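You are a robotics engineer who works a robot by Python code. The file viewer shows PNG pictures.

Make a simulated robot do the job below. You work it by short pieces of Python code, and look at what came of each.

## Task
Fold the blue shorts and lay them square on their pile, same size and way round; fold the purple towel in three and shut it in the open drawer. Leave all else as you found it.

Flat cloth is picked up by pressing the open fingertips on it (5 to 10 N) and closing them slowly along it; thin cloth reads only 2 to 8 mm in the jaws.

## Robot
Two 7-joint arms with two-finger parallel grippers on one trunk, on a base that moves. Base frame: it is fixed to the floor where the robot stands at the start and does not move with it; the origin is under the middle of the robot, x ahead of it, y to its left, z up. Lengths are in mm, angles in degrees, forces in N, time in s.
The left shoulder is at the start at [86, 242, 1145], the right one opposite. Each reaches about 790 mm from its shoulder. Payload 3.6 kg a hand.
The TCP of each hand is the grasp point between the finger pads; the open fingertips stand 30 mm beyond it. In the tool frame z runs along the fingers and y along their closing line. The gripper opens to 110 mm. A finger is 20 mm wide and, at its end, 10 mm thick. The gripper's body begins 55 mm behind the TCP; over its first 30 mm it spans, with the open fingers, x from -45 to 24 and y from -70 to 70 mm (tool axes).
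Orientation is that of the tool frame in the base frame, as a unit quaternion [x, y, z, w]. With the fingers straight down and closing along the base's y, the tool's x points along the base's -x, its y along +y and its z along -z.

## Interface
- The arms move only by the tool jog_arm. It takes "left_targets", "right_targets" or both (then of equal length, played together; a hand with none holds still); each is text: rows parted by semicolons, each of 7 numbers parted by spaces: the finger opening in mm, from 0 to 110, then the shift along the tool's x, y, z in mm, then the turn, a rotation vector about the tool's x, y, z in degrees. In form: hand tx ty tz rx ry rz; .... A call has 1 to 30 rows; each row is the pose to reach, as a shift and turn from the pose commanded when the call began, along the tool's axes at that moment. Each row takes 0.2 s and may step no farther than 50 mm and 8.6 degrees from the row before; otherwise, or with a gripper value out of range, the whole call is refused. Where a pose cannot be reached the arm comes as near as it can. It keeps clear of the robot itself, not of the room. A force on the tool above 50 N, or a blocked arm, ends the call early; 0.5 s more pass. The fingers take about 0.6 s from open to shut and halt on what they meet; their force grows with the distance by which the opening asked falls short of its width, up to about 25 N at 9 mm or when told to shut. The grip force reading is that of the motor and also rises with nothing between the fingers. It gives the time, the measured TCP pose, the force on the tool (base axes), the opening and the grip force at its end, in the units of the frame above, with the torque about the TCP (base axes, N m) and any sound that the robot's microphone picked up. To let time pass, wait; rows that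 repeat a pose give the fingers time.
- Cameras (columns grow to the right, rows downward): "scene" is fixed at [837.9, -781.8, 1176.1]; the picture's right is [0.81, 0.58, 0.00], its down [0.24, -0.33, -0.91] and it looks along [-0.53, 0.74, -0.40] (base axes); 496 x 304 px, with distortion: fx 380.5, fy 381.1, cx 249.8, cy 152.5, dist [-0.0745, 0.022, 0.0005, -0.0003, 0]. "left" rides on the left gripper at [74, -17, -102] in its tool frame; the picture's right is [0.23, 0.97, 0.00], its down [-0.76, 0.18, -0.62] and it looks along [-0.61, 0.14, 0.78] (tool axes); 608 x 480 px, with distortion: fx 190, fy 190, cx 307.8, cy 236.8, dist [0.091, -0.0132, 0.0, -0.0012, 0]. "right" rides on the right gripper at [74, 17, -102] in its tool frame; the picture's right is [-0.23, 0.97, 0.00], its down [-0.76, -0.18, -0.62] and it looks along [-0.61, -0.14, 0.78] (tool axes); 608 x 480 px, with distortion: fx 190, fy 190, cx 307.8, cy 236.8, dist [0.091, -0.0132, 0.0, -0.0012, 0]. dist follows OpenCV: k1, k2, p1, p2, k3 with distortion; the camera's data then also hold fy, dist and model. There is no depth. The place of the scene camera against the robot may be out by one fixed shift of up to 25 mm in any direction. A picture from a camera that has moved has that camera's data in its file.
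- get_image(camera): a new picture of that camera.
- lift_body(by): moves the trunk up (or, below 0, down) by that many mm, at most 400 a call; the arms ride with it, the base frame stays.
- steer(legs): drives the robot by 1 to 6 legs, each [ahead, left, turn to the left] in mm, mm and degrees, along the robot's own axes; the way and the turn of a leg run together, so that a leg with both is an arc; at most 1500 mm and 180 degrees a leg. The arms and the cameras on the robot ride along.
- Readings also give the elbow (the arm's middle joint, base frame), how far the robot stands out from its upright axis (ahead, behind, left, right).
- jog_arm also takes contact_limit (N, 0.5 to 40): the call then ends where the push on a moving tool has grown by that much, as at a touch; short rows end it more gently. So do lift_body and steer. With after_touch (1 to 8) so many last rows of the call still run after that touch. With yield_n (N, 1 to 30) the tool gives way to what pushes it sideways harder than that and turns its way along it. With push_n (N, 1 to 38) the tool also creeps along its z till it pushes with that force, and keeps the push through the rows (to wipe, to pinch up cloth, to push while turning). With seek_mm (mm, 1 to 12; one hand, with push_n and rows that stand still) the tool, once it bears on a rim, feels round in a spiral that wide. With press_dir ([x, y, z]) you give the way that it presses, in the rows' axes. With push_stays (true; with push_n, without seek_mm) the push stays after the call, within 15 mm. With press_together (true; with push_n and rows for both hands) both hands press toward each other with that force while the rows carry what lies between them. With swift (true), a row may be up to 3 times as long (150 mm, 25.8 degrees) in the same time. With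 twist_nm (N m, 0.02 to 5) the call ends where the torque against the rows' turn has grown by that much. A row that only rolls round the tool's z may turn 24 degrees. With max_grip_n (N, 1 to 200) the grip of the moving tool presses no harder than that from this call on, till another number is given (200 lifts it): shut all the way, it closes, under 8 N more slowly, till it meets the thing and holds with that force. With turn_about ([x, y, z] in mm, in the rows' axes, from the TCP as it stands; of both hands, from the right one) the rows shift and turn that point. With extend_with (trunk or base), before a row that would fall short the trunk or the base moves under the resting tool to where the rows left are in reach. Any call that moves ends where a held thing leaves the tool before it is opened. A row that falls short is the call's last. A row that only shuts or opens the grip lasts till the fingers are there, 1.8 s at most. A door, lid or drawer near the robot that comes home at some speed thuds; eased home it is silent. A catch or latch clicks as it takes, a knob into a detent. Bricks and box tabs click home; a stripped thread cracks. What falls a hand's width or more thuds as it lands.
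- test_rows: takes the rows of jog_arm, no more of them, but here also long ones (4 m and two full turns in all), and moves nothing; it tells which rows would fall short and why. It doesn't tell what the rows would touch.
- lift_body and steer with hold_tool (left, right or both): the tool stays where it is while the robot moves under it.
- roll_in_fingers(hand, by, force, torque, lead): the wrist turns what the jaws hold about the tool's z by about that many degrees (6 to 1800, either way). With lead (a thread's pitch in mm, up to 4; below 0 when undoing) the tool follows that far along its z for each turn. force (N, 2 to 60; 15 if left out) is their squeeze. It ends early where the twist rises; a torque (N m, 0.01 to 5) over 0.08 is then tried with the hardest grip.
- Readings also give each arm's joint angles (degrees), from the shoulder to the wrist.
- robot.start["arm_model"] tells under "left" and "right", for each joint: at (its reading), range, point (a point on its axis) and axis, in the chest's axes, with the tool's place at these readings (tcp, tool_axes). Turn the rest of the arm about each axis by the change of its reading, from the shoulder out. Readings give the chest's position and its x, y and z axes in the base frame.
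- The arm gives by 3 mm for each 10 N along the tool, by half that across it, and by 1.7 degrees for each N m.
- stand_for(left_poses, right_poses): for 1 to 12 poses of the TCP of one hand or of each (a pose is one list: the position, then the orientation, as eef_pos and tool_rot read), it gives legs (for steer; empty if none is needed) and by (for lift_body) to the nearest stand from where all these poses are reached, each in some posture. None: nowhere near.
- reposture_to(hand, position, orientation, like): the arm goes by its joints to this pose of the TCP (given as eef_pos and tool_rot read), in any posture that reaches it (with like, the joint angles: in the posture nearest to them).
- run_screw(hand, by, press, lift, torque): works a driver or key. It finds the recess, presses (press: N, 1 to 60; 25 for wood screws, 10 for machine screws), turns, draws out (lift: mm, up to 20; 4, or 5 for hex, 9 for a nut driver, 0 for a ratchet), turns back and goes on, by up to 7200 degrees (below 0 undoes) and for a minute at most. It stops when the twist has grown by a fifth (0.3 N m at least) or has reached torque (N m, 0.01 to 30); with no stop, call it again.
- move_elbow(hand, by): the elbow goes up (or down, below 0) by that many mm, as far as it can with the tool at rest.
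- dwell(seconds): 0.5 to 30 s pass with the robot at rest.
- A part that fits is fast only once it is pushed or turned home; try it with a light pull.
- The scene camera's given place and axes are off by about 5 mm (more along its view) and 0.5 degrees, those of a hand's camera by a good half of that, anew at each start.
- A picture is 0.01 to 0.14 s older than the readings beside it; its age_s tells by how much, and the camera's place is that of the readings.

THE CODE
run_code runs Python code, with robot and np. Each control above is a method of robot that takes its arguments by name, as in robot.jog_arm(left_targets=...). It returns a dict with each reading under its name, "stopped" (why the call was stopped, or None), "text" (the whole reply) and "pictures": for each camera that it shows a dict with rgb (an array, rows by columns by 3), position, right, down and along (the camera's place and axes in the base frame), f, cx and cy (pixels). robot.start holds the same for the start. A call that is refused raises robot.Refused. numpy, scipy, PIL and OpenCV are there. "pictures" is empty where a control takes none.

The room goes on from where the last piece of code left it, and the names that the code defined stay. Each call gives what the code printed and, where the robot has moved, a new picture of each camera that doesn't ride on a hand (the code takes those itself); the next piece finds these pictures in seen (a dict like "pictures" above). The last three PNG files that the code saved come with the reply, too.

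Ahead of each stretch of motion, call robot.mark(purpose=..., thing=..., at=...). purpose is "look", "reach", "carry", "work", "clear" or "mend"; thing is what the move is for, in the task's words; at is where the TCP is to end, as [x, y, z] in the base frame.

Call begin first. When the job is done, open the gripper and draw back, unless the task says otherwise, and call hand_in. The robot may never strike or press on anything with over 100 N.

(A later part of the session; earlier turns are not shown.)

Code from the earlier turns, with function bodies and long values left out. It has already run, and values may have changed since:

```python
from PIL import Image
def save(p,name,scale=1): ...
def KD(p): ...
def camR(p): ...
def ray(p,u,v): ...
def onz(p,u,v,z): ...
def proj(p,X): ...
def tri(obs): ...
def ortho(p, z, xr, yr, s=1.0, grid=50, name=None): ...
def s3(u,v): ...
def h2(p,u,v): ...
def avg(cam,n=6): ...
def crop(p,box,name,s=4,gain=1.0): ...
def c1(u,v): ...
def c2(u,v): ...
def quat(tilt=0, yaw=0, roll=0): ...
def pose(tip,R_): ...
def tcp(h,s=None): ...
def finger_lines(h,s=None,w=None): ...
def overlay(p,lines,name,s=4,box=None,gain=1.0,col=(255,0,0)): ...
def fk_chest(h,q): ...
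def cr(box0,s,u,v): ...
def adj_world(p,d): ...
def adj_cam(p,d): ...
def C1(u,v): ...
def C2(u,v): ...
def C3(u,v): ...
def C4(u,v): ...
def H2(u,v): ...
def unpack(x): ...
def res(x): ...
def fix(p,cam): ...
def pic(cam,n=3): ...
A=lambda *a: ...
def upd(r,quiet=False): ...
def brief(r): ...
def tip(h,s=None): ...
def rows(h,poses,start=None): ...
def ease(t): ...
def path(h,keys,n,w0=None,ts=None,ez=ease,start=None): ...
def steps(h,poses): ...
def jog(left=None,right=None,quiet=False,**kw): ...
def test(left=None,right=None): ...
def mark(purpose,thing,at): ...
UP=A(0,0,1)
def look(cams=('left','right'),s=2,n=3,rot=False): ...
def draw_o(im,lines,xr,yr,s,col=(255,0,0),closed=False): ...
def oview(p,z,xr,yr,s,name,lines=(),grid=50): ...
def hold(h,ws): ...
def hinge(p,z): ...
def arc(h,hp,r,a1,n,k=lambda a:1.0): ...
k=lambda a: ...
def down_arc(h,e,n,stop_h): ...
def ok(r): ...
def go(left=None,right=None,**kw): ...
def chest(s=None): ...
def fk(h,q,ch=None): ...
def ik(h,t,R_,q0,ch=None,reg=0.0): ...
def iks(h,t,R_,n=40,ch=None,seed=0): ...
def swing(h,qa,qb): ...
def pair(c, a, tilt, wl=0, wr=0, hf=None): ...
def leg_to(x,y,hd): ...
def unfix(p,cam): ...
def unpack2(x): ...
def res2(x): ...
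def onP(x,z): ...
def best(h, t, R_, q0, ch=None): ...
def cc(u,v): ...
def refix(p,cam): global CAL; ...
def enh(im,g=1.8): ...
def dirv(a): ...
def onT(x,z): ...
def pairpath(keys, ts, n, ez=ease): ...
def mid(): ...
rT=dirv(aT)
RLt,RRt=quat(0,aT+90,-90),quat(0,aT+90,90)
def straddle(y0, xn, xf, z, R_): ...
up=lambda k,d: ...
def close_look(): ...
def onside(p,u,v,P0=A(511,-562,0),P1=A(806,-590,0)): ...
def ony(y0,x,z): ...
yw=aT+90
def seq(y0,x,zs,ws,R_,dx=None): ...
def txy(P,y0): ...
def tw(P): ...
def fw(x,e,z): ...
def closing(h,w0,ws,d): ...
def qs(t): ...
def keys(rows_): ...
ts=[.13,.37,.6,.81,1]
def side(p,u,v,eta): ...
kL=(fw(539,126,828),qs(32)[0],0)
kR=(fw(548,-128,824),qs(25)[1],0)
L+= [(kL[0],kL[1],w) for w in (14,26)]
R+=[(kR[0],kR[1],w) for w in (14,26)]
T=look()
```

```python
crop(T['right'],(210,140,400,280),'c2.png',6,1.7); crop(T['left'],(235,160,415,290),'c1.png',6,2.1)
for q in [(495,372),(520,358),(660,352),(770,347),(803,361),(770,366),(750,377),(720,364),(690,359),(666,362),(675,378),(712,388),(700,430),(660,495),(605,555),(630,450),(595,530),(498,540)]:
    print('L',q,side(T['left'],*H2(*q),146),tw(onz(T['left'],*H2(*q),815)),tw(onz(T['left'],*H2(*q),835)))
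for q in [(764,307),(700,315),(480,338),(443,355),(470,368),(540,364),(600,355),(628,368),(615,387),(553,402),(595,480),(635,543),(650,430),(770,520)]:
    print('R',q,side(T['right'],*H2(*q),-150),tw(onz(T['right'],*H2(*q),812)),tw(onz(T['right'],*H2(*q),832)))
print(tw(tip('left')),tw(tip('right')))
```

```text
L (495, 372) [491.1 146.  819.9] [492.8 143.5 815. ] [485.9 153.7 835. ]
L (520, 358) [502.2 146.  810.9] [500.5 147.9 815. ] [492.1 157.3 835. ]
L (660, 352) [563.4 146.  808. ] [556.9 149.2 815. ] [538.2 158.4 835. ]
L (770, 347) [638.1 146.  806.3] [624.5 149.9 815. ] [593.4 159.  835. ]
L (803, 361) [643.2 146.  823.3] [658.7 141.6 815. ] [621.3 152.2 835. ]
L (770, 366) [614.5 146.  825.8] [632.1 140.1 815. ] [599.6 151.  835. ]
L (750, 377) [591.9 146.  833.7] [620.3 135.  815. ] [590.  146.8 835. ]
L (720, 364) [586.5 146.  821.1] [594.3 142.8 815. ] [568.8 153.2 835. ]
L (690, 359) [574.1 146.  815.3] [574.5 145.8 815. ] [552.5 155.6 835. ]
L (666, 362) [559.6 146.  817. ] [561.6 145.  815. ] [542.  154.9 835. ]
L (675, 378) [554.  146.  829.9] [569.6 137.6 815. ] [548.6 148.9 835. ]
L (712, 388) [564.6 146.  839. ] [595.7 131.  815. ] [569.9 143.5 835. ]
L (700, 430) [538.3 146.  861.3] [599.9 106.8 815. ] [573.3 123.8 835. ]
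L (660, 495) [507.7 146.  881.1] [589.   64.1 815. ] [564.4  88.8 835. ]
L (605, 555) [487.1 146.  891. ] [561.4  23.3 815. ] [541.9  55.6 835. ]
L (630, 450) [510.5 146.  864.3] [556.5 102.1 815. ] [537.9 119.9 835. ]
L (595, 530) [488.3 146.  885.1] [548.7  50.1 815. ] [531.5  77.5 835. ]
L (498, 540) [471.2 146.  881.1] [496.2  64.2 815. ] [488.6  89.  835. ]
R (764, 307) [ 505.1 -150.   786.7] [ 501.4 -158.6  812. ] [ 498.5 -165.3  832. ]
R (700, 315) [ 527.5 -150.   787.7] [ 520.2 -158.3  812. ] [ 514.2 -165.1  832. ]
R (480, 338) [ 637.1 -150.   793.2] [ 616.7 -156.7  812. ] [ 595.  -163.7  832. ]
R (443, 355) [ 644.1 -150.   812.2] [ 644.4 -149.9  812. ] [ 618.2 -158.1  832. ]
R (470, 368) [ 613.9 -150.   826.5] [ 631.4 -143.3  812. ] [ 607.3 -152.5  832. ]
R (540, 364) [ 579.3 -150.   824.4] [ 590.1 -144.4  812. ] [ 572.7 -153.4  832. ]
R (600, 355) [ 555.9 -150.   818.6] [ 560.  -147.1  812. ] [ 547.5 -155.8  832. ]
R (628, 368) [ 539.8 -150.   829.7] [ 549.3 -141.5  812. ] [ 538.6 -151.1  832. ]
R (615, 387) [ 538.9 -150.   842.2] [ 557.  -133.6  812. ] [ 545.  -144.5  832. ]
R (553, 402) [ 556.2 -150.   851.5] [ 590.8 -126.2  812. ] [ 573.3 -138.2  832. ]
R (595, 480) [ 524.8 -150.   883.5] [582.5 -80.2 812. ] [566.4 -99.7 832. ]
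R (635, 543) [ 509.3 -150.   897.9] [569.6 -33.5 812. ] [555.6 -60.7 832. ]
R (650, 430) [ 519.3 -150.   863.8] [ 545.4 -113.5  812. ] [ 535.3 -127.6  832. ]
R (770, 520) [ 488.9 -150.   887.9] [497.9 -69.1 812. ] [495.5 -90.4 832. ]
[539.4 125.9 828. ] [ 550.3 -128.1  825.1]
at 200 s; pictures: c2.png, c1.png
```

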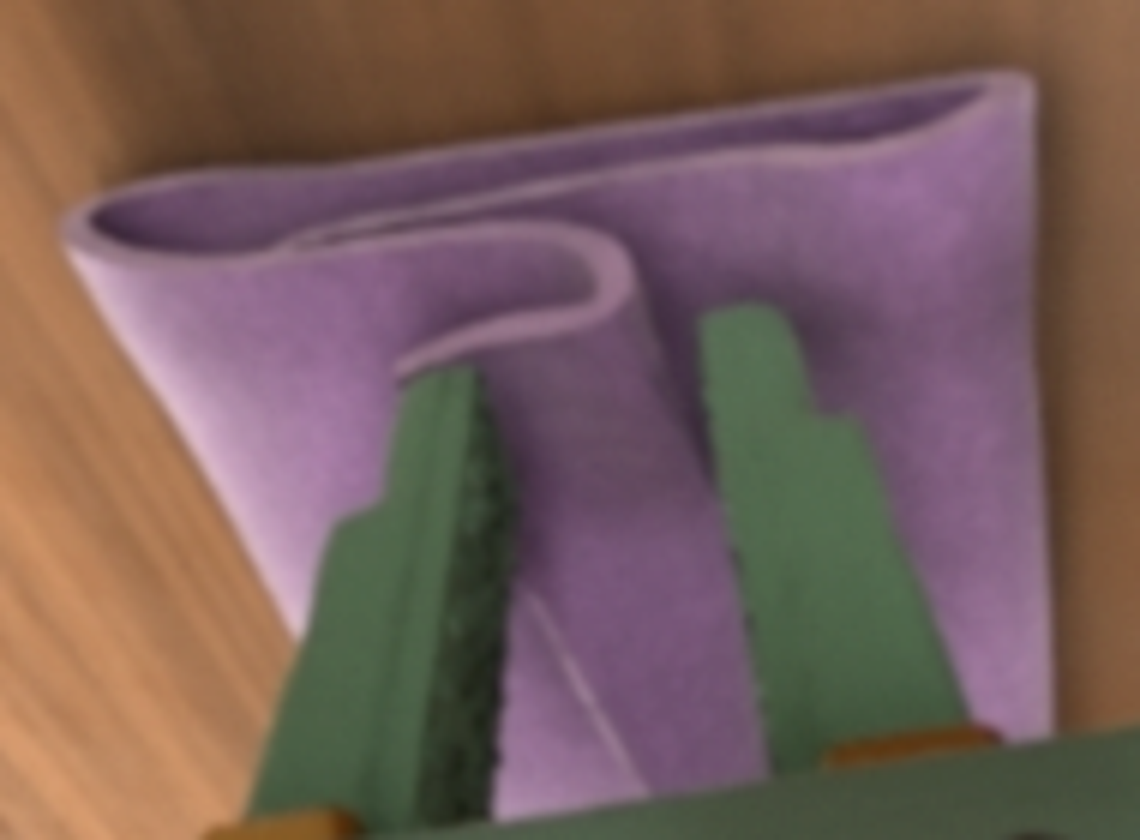

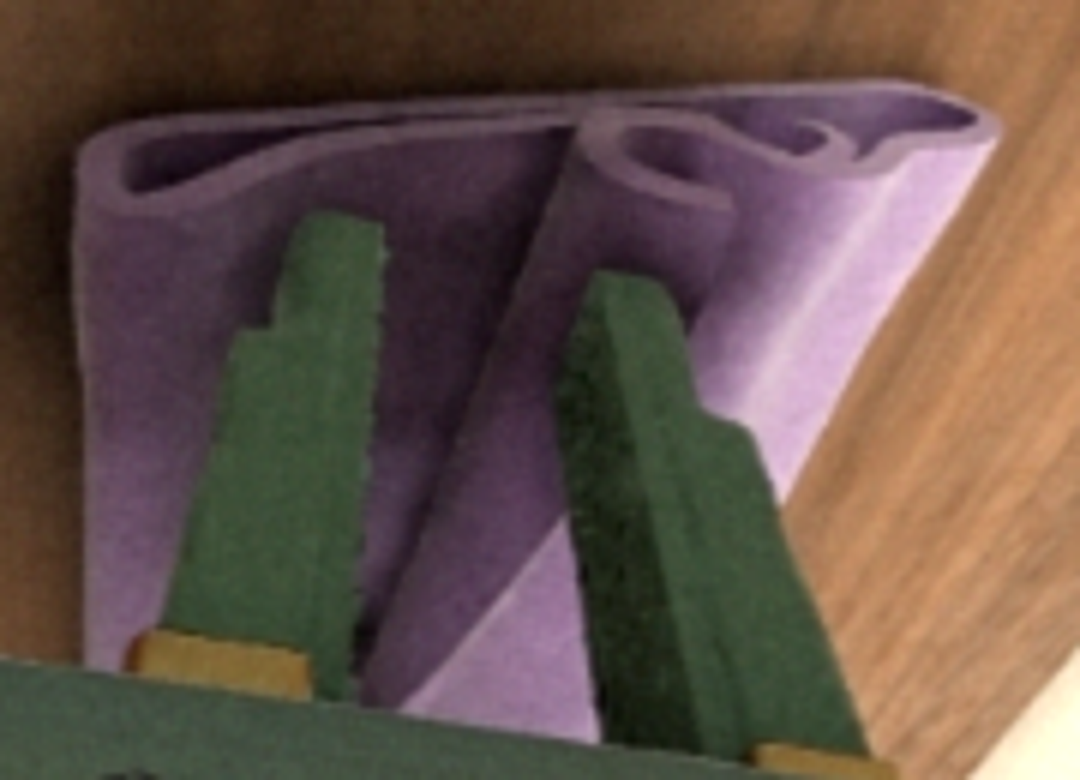

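```python
kL=[(fw(536,124,856),qs(24)[0],26),(fw(560,116,872),qs(10)[0],14),(fw(600,108,856),qs(-8)[0],4)]
kR=[(fw(546,-126,853),qs(18)[1],26),(fw(566,-118,869),qs(8)[1],14),(fw(600,-108,853),qs(-8)[1],4)]
mark('work','purple towel',kL[-1][0]+30*UP)
ts=[.3,.62,1]
go(path('left',kL,8,ts=ts),path('right',kR,8,ts=ts))
T=look()
crop(T['right'],(230,120,450,280),'c2.png',5,1.7); crop(T['left'],(170,130,390,290),'c1.png',5,1.9)
Image.fromarray(np.vstack([np.asarray(Image.open(n)) for n in('c1.png','c2.png')])).save('c3.png')
```

```text
L steps (np.float64(19.1), np.float64(6.9))
R steps (np.float64(16.3), np.float64(6.0))
every row is in reach
t 202.1 stopped: None
  left [614.8, -609.3, 885.2] tip [ 610.7 -608.9  855.5] F [0.5, 0.8, -0.3] w 4.0 g 0.0 q [86, 30, -84, 99, 123, -115, 14]
  right [593.2, -823.4, 882.3] tip [ 588.9 -823.   852.6] F [-2.8, 2.6, 3.5] w 3.8 g 0.0 q [98, 26, -100, 98, -116, 98, 133]
  | left joints allow a turn about the tool's z of: [210.0, -200.0] | right joints allow a turn about the tool's z of: [60.0, -310.0] | robot x, y, heading: [139.5, -694.7, -3.9] | chest position: [202.5, -702.0, 1148.6]
at 202 s; pictures: scene, c2.png, c1.png, c3.png
```

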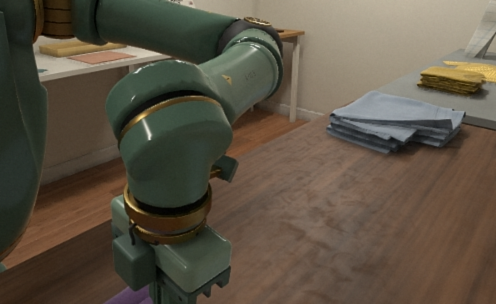

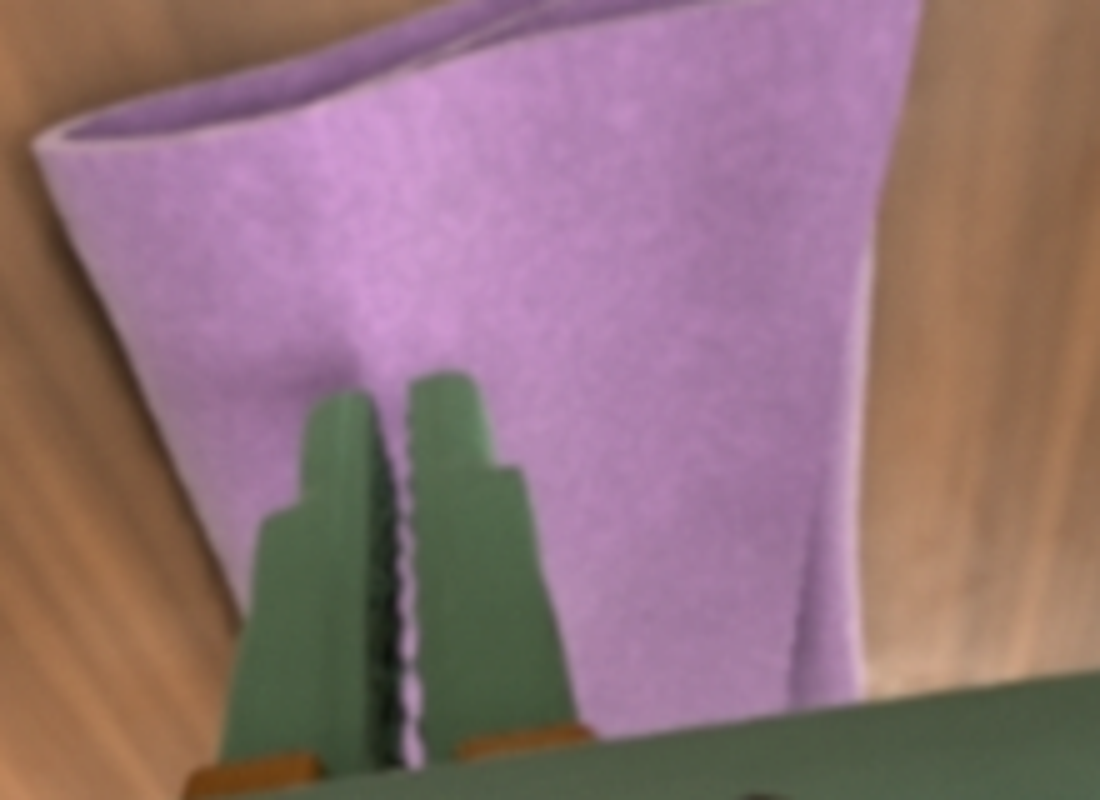

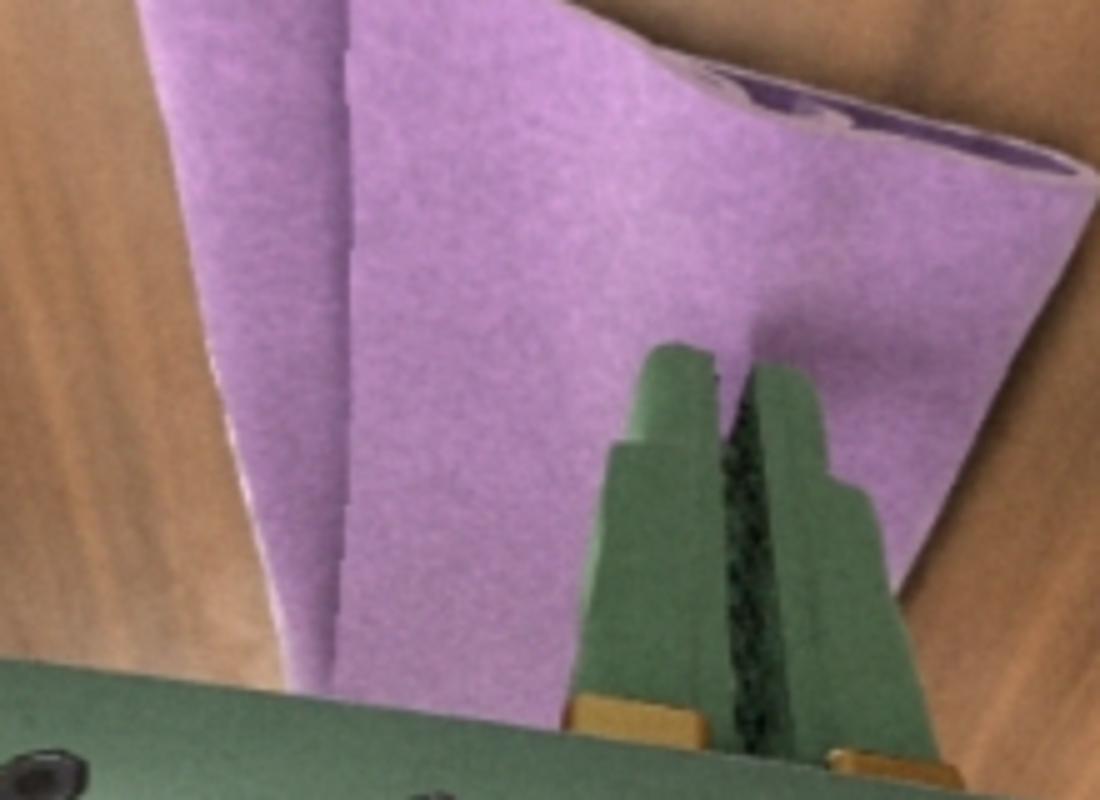

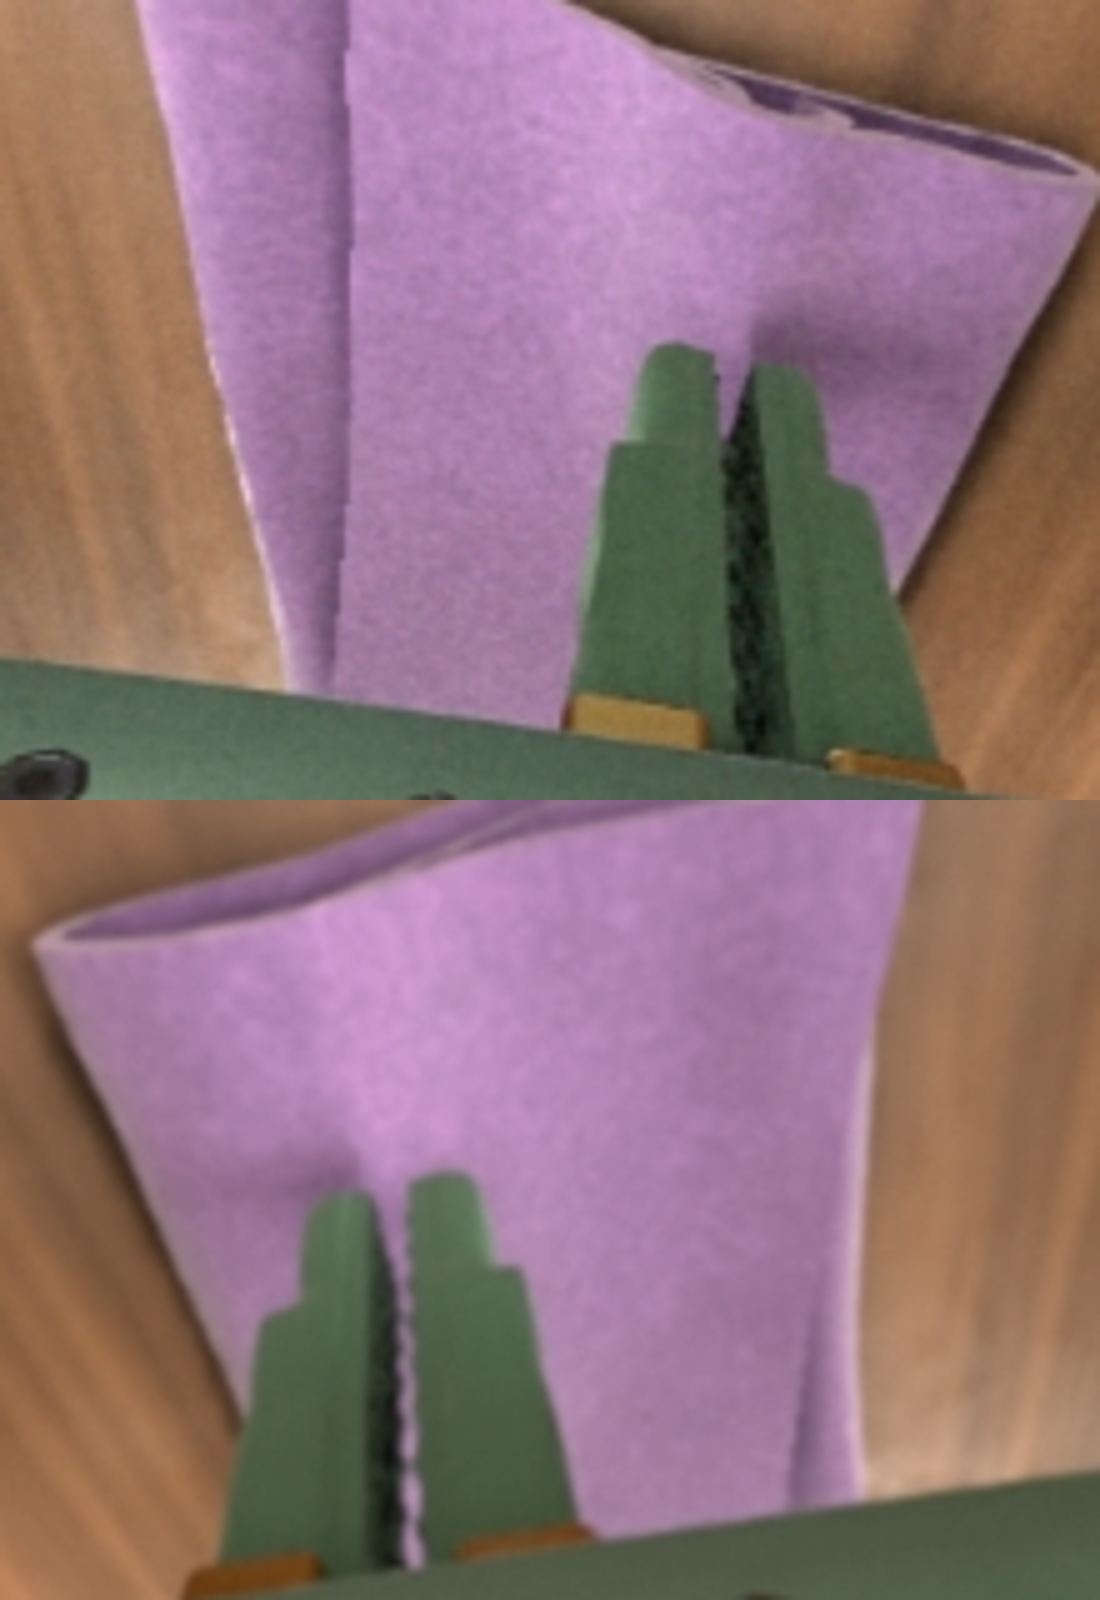

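```python
save(T['left'],'left.png',2); save(T['right'],'right.png',2)
for q in [(140,5),(215,380),(290,690),(350,20),(352,300),(335,680),(1098,180),(1020,350),(900,600),(560,5),(780,125)]:
    print('L',q,[tw(onz(T['left'],*cr((170,130),5,*q),z)) for z in (812,822)])
for q in [(35,145),(130,380),(245,625),(920,5),(875,230),(862,500),(865,695),(825,450),(785,700),(520,40)]:
    print('R',q,[tw(onz(T['right'],*cr((230,120),5,*q),z)) for z in (809,819)])
```

```text
L (140, 5) [array([490.4, 128.9, 812. ]), array([496.7, 132. , 822. ])]
L (215, 380) [array([495.2,  59. , 812. ]), array([501.2,  66.1, 822. ])]
L (290, 690) [array([507.5, -35.7, 812. ]), array([512.7, -23. , 822. ])]
L (350, 20) [array([525.3, 136.3, 812. ]), array([529.6, 138.9, 822. ])]
L (352, 300) [array([524.7,  86.4, 812. ]), array([528.9,  91.9, 822. ])]
L (335, 680) [array([519.9, -27.2, 812. ]), array([524.4, -15.1, 822. ])]
L (1098, 180) [array([651.2, 143.2, 812. ]), array([648.1, 145.4, 822. ])]
L (1020, 350) [array([652. , 112.3, 812. ]), array([648.9, 116.3, 822. ])]
L (900, 600) [array([652.2,  48.1, 812. ]), array([649. ,  55.8, 822. ])]
L (560, 5) [array([559.3, 147.3, 812. ]), array([561.6, 149.2, 822. ])]
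L (780, 125) [array([598.2, 139.1, 812. ]), array([598.2, 141.6, 822. ])]
R (35, 145) [array([ 643.6, -151.7,  809. ]), array([ 641.3, -153.3,  819. ])]
R (130, 380) [array([ 645.1, -111.1,  809. ]), array([ 642.7, -115. ,  819. ])]
R (245, 625) [array([643.6, -48.4, 809. ]), array([641.3, -56. , 819. ])]
R (920, 5) [array([ 500. , -134.4,  809. ]), array([ 506., -137.,  819.])]
R (875, 230) [array([503.3, -99.3, 809. ]), array([ 509.1, -103.9,  819. ])]
R (862, 500) [array([500.3, -36.8, 809. ]), array([506.3, -45. , 819. ])]
R (865, 695) [array([494.8,  29.1, 809. ]), array([501.1,  17. , 819. ])]
R (825, 450) [array([509.6, -53.2, 809. ]), array([515. , -60.5, 819. ])]
R (785, 700) [array([516.4,  23.3, 809. ]), array([521.4,  11.5, 819. ])]
R (520, 40) [array([ 564.8, -147.2,  809. ]), array([ 567. , -149.1,  819. ])]
at 202 s; pictures: left.png, right.png
```

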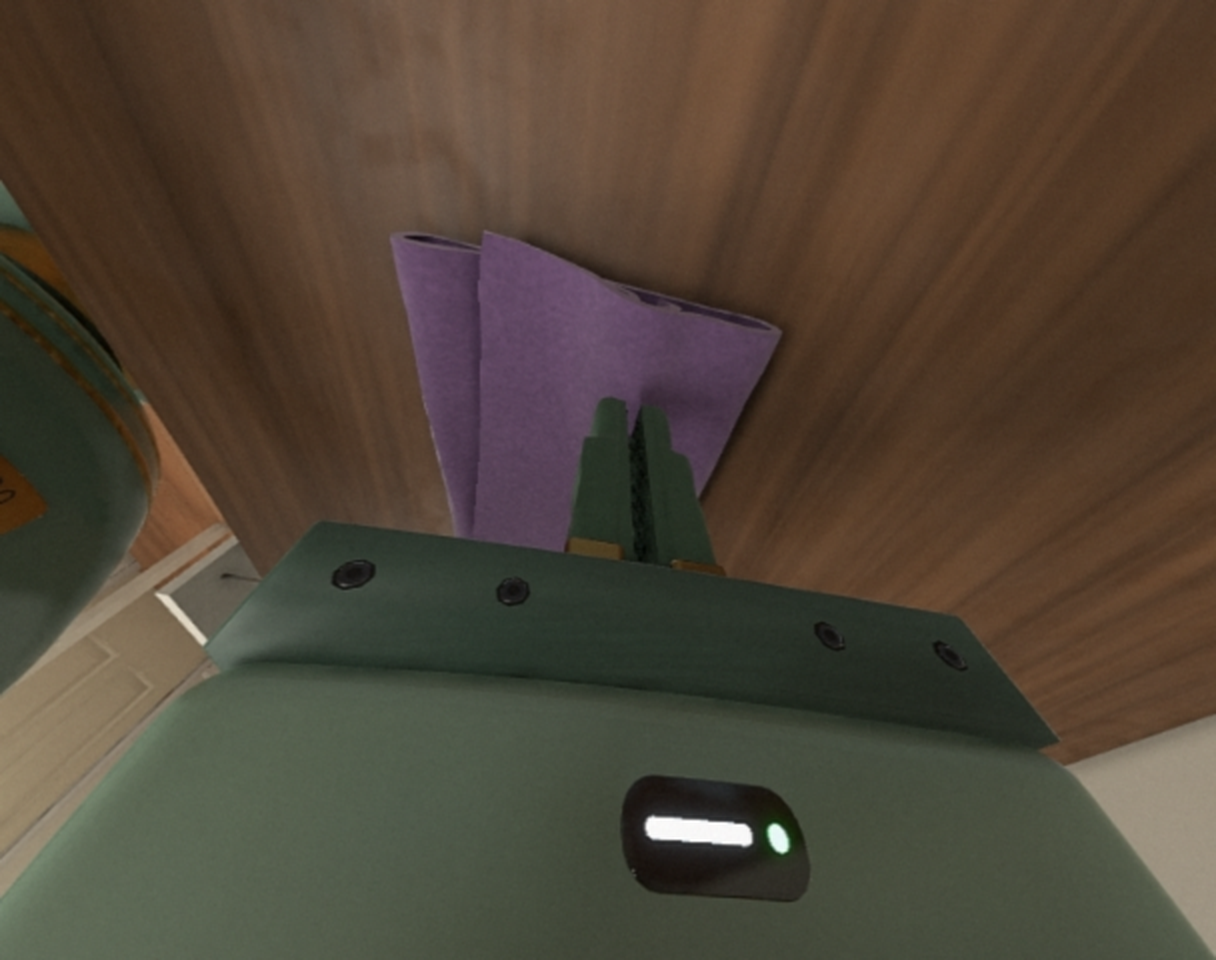

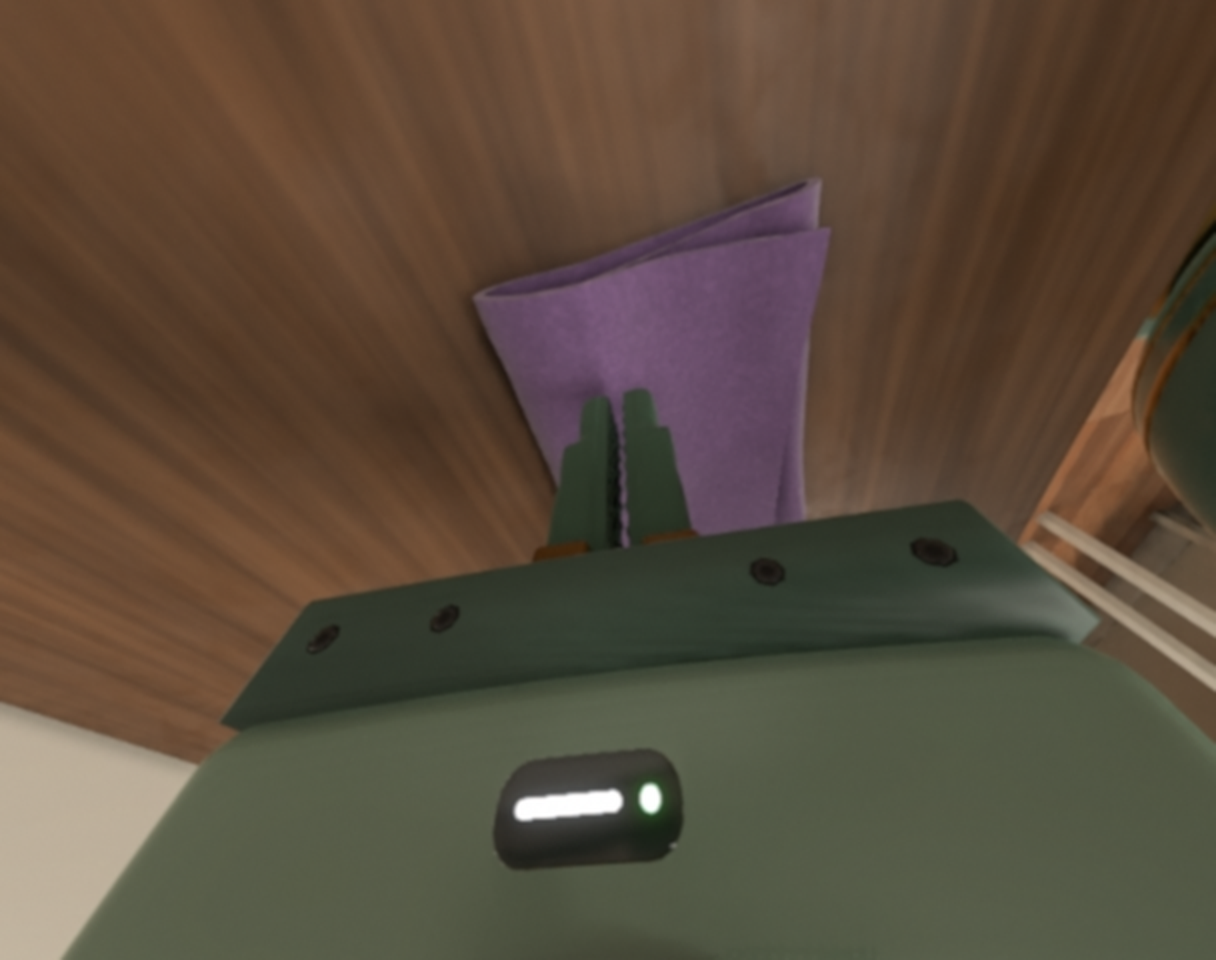

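```python
kL=[(fw(620,116,832),qs(-3)[0],4),(fw(618,116,818),RLt,4),(fw(592,109,819),RLt,4),(fw(578,110,846),RLt,16),(fw(526,118,842),RLt,44)]
kR=[(fw(534,-112,839),RRt,44)]
mark('work','purple towel',kL[-1][0]+30*UP)
L=path('left',kL,15,ts=[.14,.28,.6,.76,1],ez=lambda t:0.5*t+0.5*ease(t)); R=path('right',kR,15)
go(L,R)
T=look()
```

```text
L steps (np.float64(15.5), np.float64(2.1))
R steps (np.float64(5.9), np.float64(0.7))
every row is in reach
t 205.5 stopped: None
  left [538.6, -590.9, 872.7] tip [ 538.6 -591.   842.7] F [0.4, 0.4, 0.1] w 44.0 g 0.1 q [82, 39, -86, 123, 110, -111, 28]
  right [523.2, -820.5, 869.0] tip [ 523.2 -820.6  839. ] F [-2.6, 2.1, 3.1] w 43.7 g 0.0 q [97, 31, -103, 120, -129, 95, 154]
  | left joints allow a turn about the tool's z of: [220.0, -150.0] | right joints allow a turn about the tool's z of: [40.0, -340.0] | robot x, y, heading: [139.5, -694.7, -3.9] | chest position: [202.2, -702.0, 1149.3]
at 206 s; pictures: scene, left.png, right.png
```

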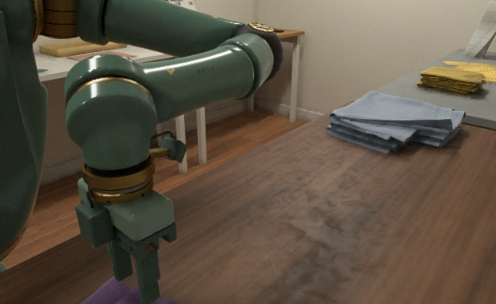

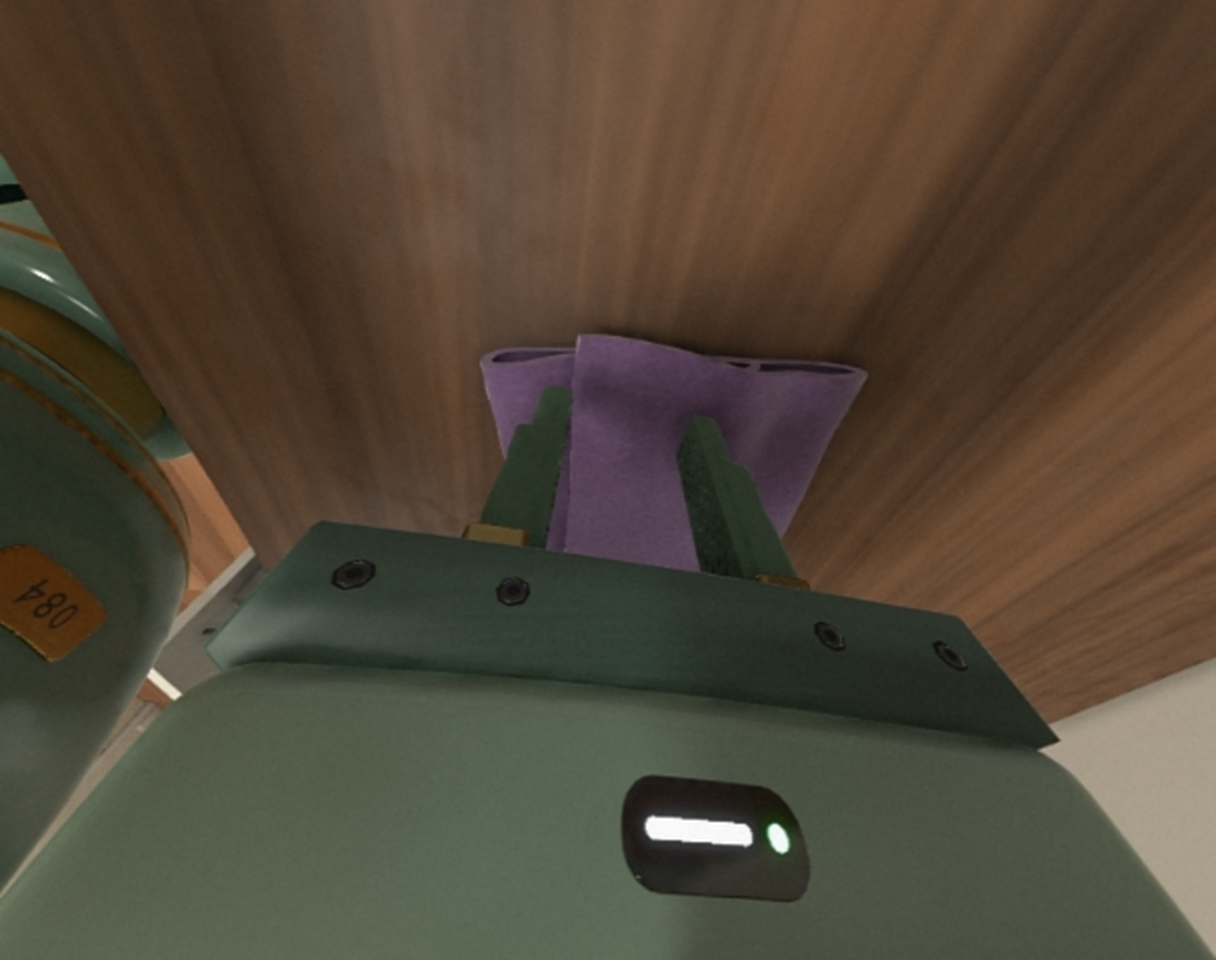

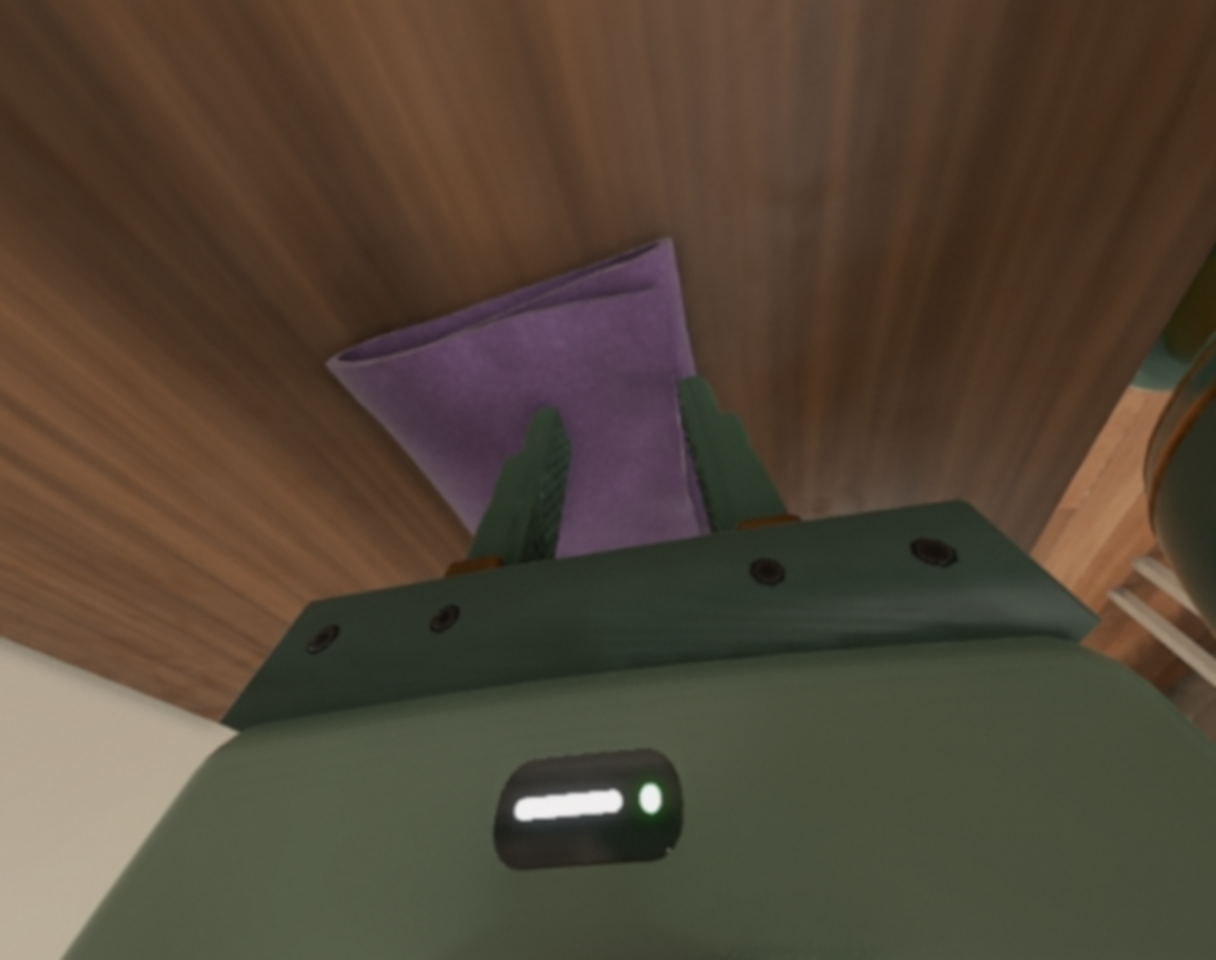

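```python
for q in [(482,360),(502,450),(580,336),(573,420),(566,545),(867,374),(790,530),(700,352),(760,368)]:
    print('L',q,[tw(onz(T['left'],*H2(*q),z)) for z in (812,822)])
for q in [(670,240),(692,360),(655,289),(675,370),(690,500),(327,362),(465,530),(520,310)]:
    print('R',q,[tw(onz(T['right'],*H2(*q),z)) for z in (809,819)])
crop(T['left'],(225,150,445,290),'c1.png',5,1.9); crop(T['right'],(150,105,390,285),'c2.png',5,1.7)
print(tw(tip('left')),tw(tip('right')))
```

```text
L (482, 360) [array([464.5, 117.4, 812. ]), array([467.2, 122.2, 822. ])]
L (502, 450) [array([474.1,  72.7, 812. ]), array([476.1,  80.3, 822. ])]
L (580, 336) [array([502.8, 136.8, 812. ]), array([503. , 140.3, 822. ])]
L (573, 420) [array([505.8,  97.7, 812. ]), array([505.8, 103.6, 822. ])]
L (566, 545) [array([515.1,   9.4, 812. ]), array([514.5,  21. , 822. ])]
L (867, 374) [array([624.2, 146.5, 812. ]), array([616.7, 149.4, 822. ])]
L (790, 530) [array([640.9,  52.5, 812. ]), array([632.3,  61.4, 822. ])]
L (700, 352) [array([552.6, 141.3, 812. ]), array([549.6, 144.5, 822. ])]
L (760, 368) [array([579.8, 140.1, 812. ]), array([575.1, 143.4, 822. ])]
R (670, 240) [array([ 505.7, -158.8,  809. ]), array([ 506.5, -160.3,  819. ])]
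R (692, 360) [array([ 502.4, -114.5,  809. ]), array([ 503.4, -118.8,  819. ])]
R (655, 289) [array([ 513.2, -145. ,  809. ]), array([ 513.6, -147.4,  819. ])]
R (675, 370) [array([ 510. , -111.8,  809. ]), array([ 510.5, -116.3,  819. ])]
R (690, 500) [array([512.1, -34.4, 809. ]), array([512.5, -43.8, 819. ])]
R (327, 362) [array([ 650.8, -146.4,  809. ]), array([ 642.4, -148.7,  819. ])]
R (465, 530) [array([644.6, -40.9, 809. ]), array([636.6, -49.9, 819. ])]
R (520, 310) [array([ 565.6, -149.5,  809. ]), array([ 562.7, -151.6,  819. ])]
[526.1 118.1 842.7] [ 534.  -111.9  839. ]
at 206 s; pictures: c1.png, c2.png
```

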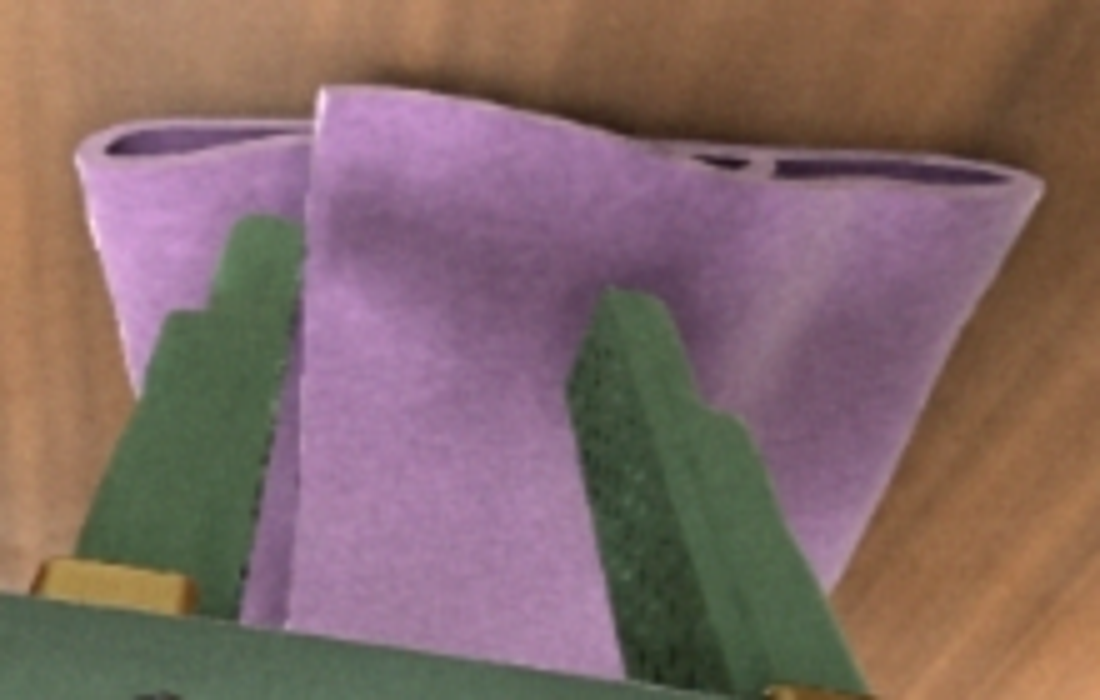

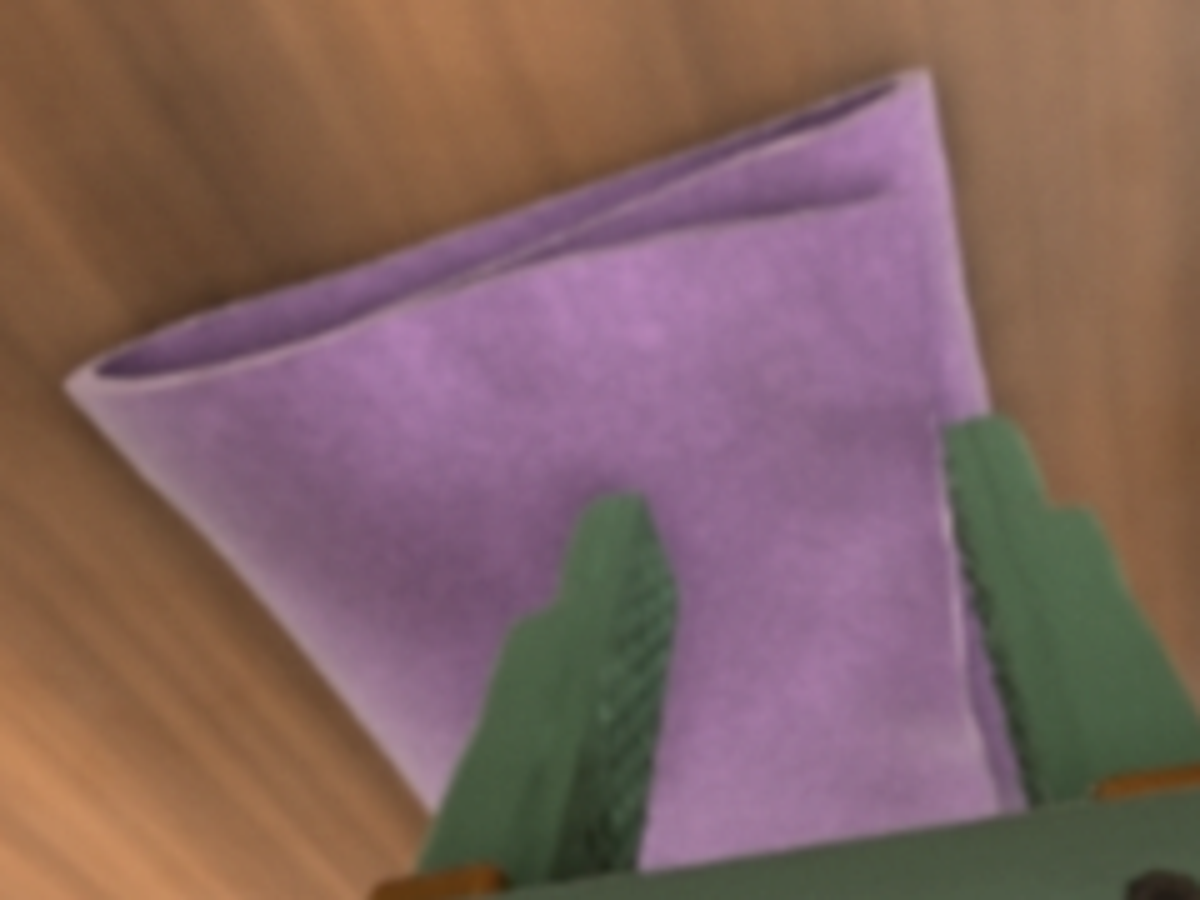

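```python
yp=1.0
RLp,RRp=quat(3,yp,-90),quat(2,yp,90)
gL,gR=fw(502,96,0),fw(533,-121,0)
mark('reach','purple towel',gL+840*UP)
go(path('left',[(gL+836*UP,RLp,50),(gL+813*UP,RLp,50)],6,ts=[.5,1]),path('right',[(gR+832*UP,RRp,44),(gR+810*UP,RRp,44)],6,ts=[.5,1]))
jog(hold('left',[50]*4),hold('right',[44]*4),push_n=12)
print(tw(tip('left')),tw(tip('right')))
T=close_look()
```

```text
L steps (np.float64(14.7), np.float64(3.0))
R steps (np.float64(8.6), np.float64(3.0))
every row is in reach
t 207.2 stopped: None
  left [511.0, -610.6, 843.5] tip [ 512.4 -610.4  813.5] F [0.6, 0.8, 0.7] w 50.4 g 0.3 q [78, 35, -90, 126, 101, -111, 42]
  right [520.4, -829.5, 840.4] tip [ 521.5 -829.5  810.4] F [-3.0, 2.0, 5.1] w 43.7 g 0.1 q [94, 32, -106, 121, -134, 91, 150]
  | left joints allow a turn about the tool's z of: [220.0, -130.0] | right joints allow a turn about the tool's z of: [50.0, -340.0] | robot x, y, heading: [139.5, -694.7, -3.9] | chest position: [202.7, -701.8, 1148.4]
t 208.2 stopped: None
  left [511.5, -610.6, 838.0] tip [ 513.1 -610.4  808. ] F [-0.7, 1.7, 9.0] w 50.2 g 0.0 q [78, 35, -90, 126, 100, -110, 41]
  right [520.2, -829.4, 837.7] tip [ 521.4 -829.4  807.7] F [-2.9, 1.8, 9.9] w 43.5 g 0.0 q [94, 32, -106, 120, -134, 90, 150]
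  | left joints allow a turn about the tool's z of: [230.0, -130.0] | right joints allow a turn about the tool's z of: [50.0, -340.0] | robot x, y, heading: [139.5, -694.7, -3.9] | chest position: [201.2, -701.7, 1148.5]
[502.6  96.2 808. ] [ 533.  -120.8  807.7]
at 208 s; pictures: scene, c1.png, c2.png
```

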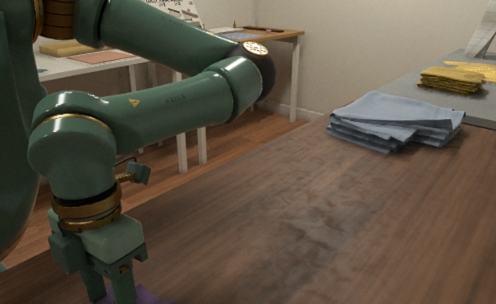

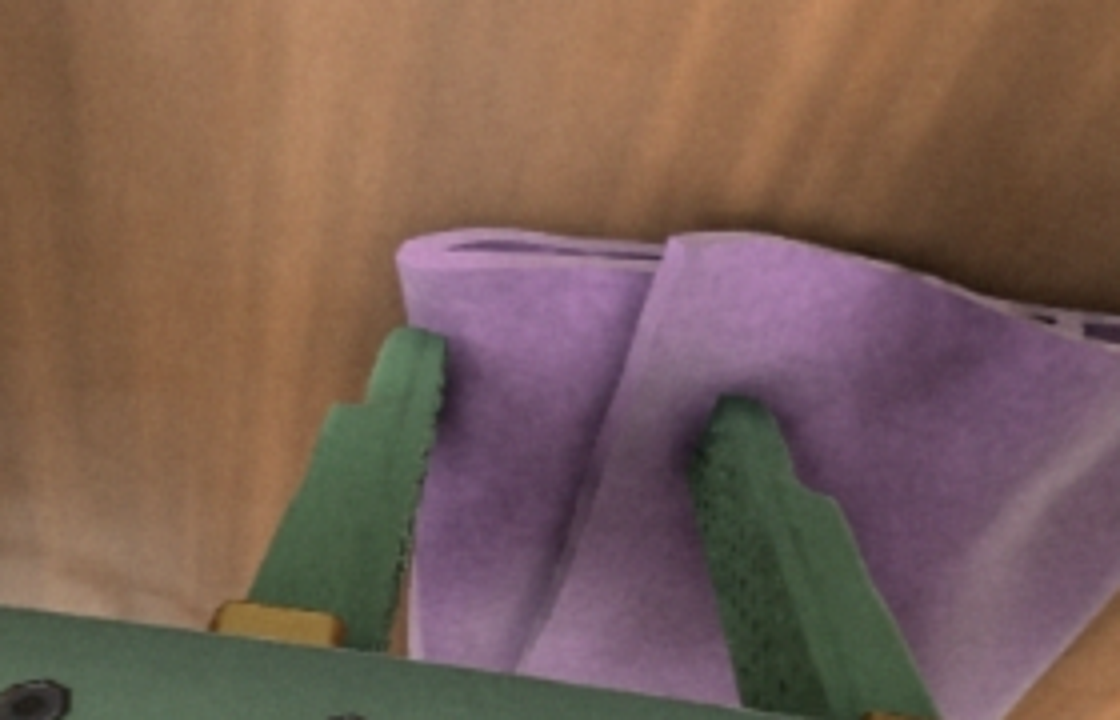

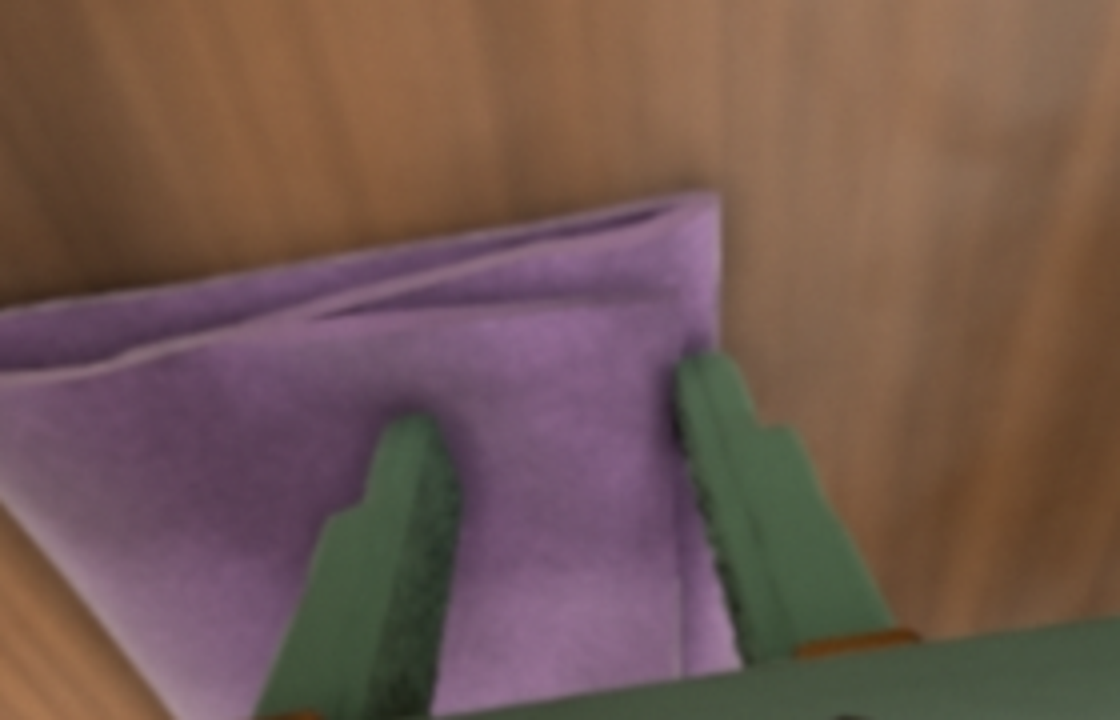

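```python
mark('reach','purple towel',tcp('left')[0])
jog(hold('left',[45,40,35,30,25,20,14,7,0,0]),hold('right',[40,36,32,28,24,19,14,7,0,0]),push_n=12.5)
print(tw(tip('left')),tw(tip('right')))
T=close_look()
```

```text
t 212.3 stopped: None
  left [511.9, -610.7, 838.3] tip [ 513.5 -610.6  808.3] F [2.1, 1.2, 11.8] w 13.8 g 21.8 q [78, 35, -90, 126, 100, -110, 41]
  right [520.7, -829.0, 837.5] tip [ 521.9 -828.9  807.5] F [-2.1, 2.8, 12.9] w 11.8 g 24.7 q [94, 32, -106, 120, -134, 90, 150]
  | left joints allow a turn about the tool's z of: [230.0, -130.0] | right joints allow a turn about the tool's z of: [50.0, -340.0] | robot x, y, heading: [139.6, -694.7, -3.9] | chest position: [201.3, -701.7, 1148.4]
[503.1  96.1 808.3] [ 533.5 -120.3  807.5]
at 212 s; pictures: scene, c1.png, c2.png
```

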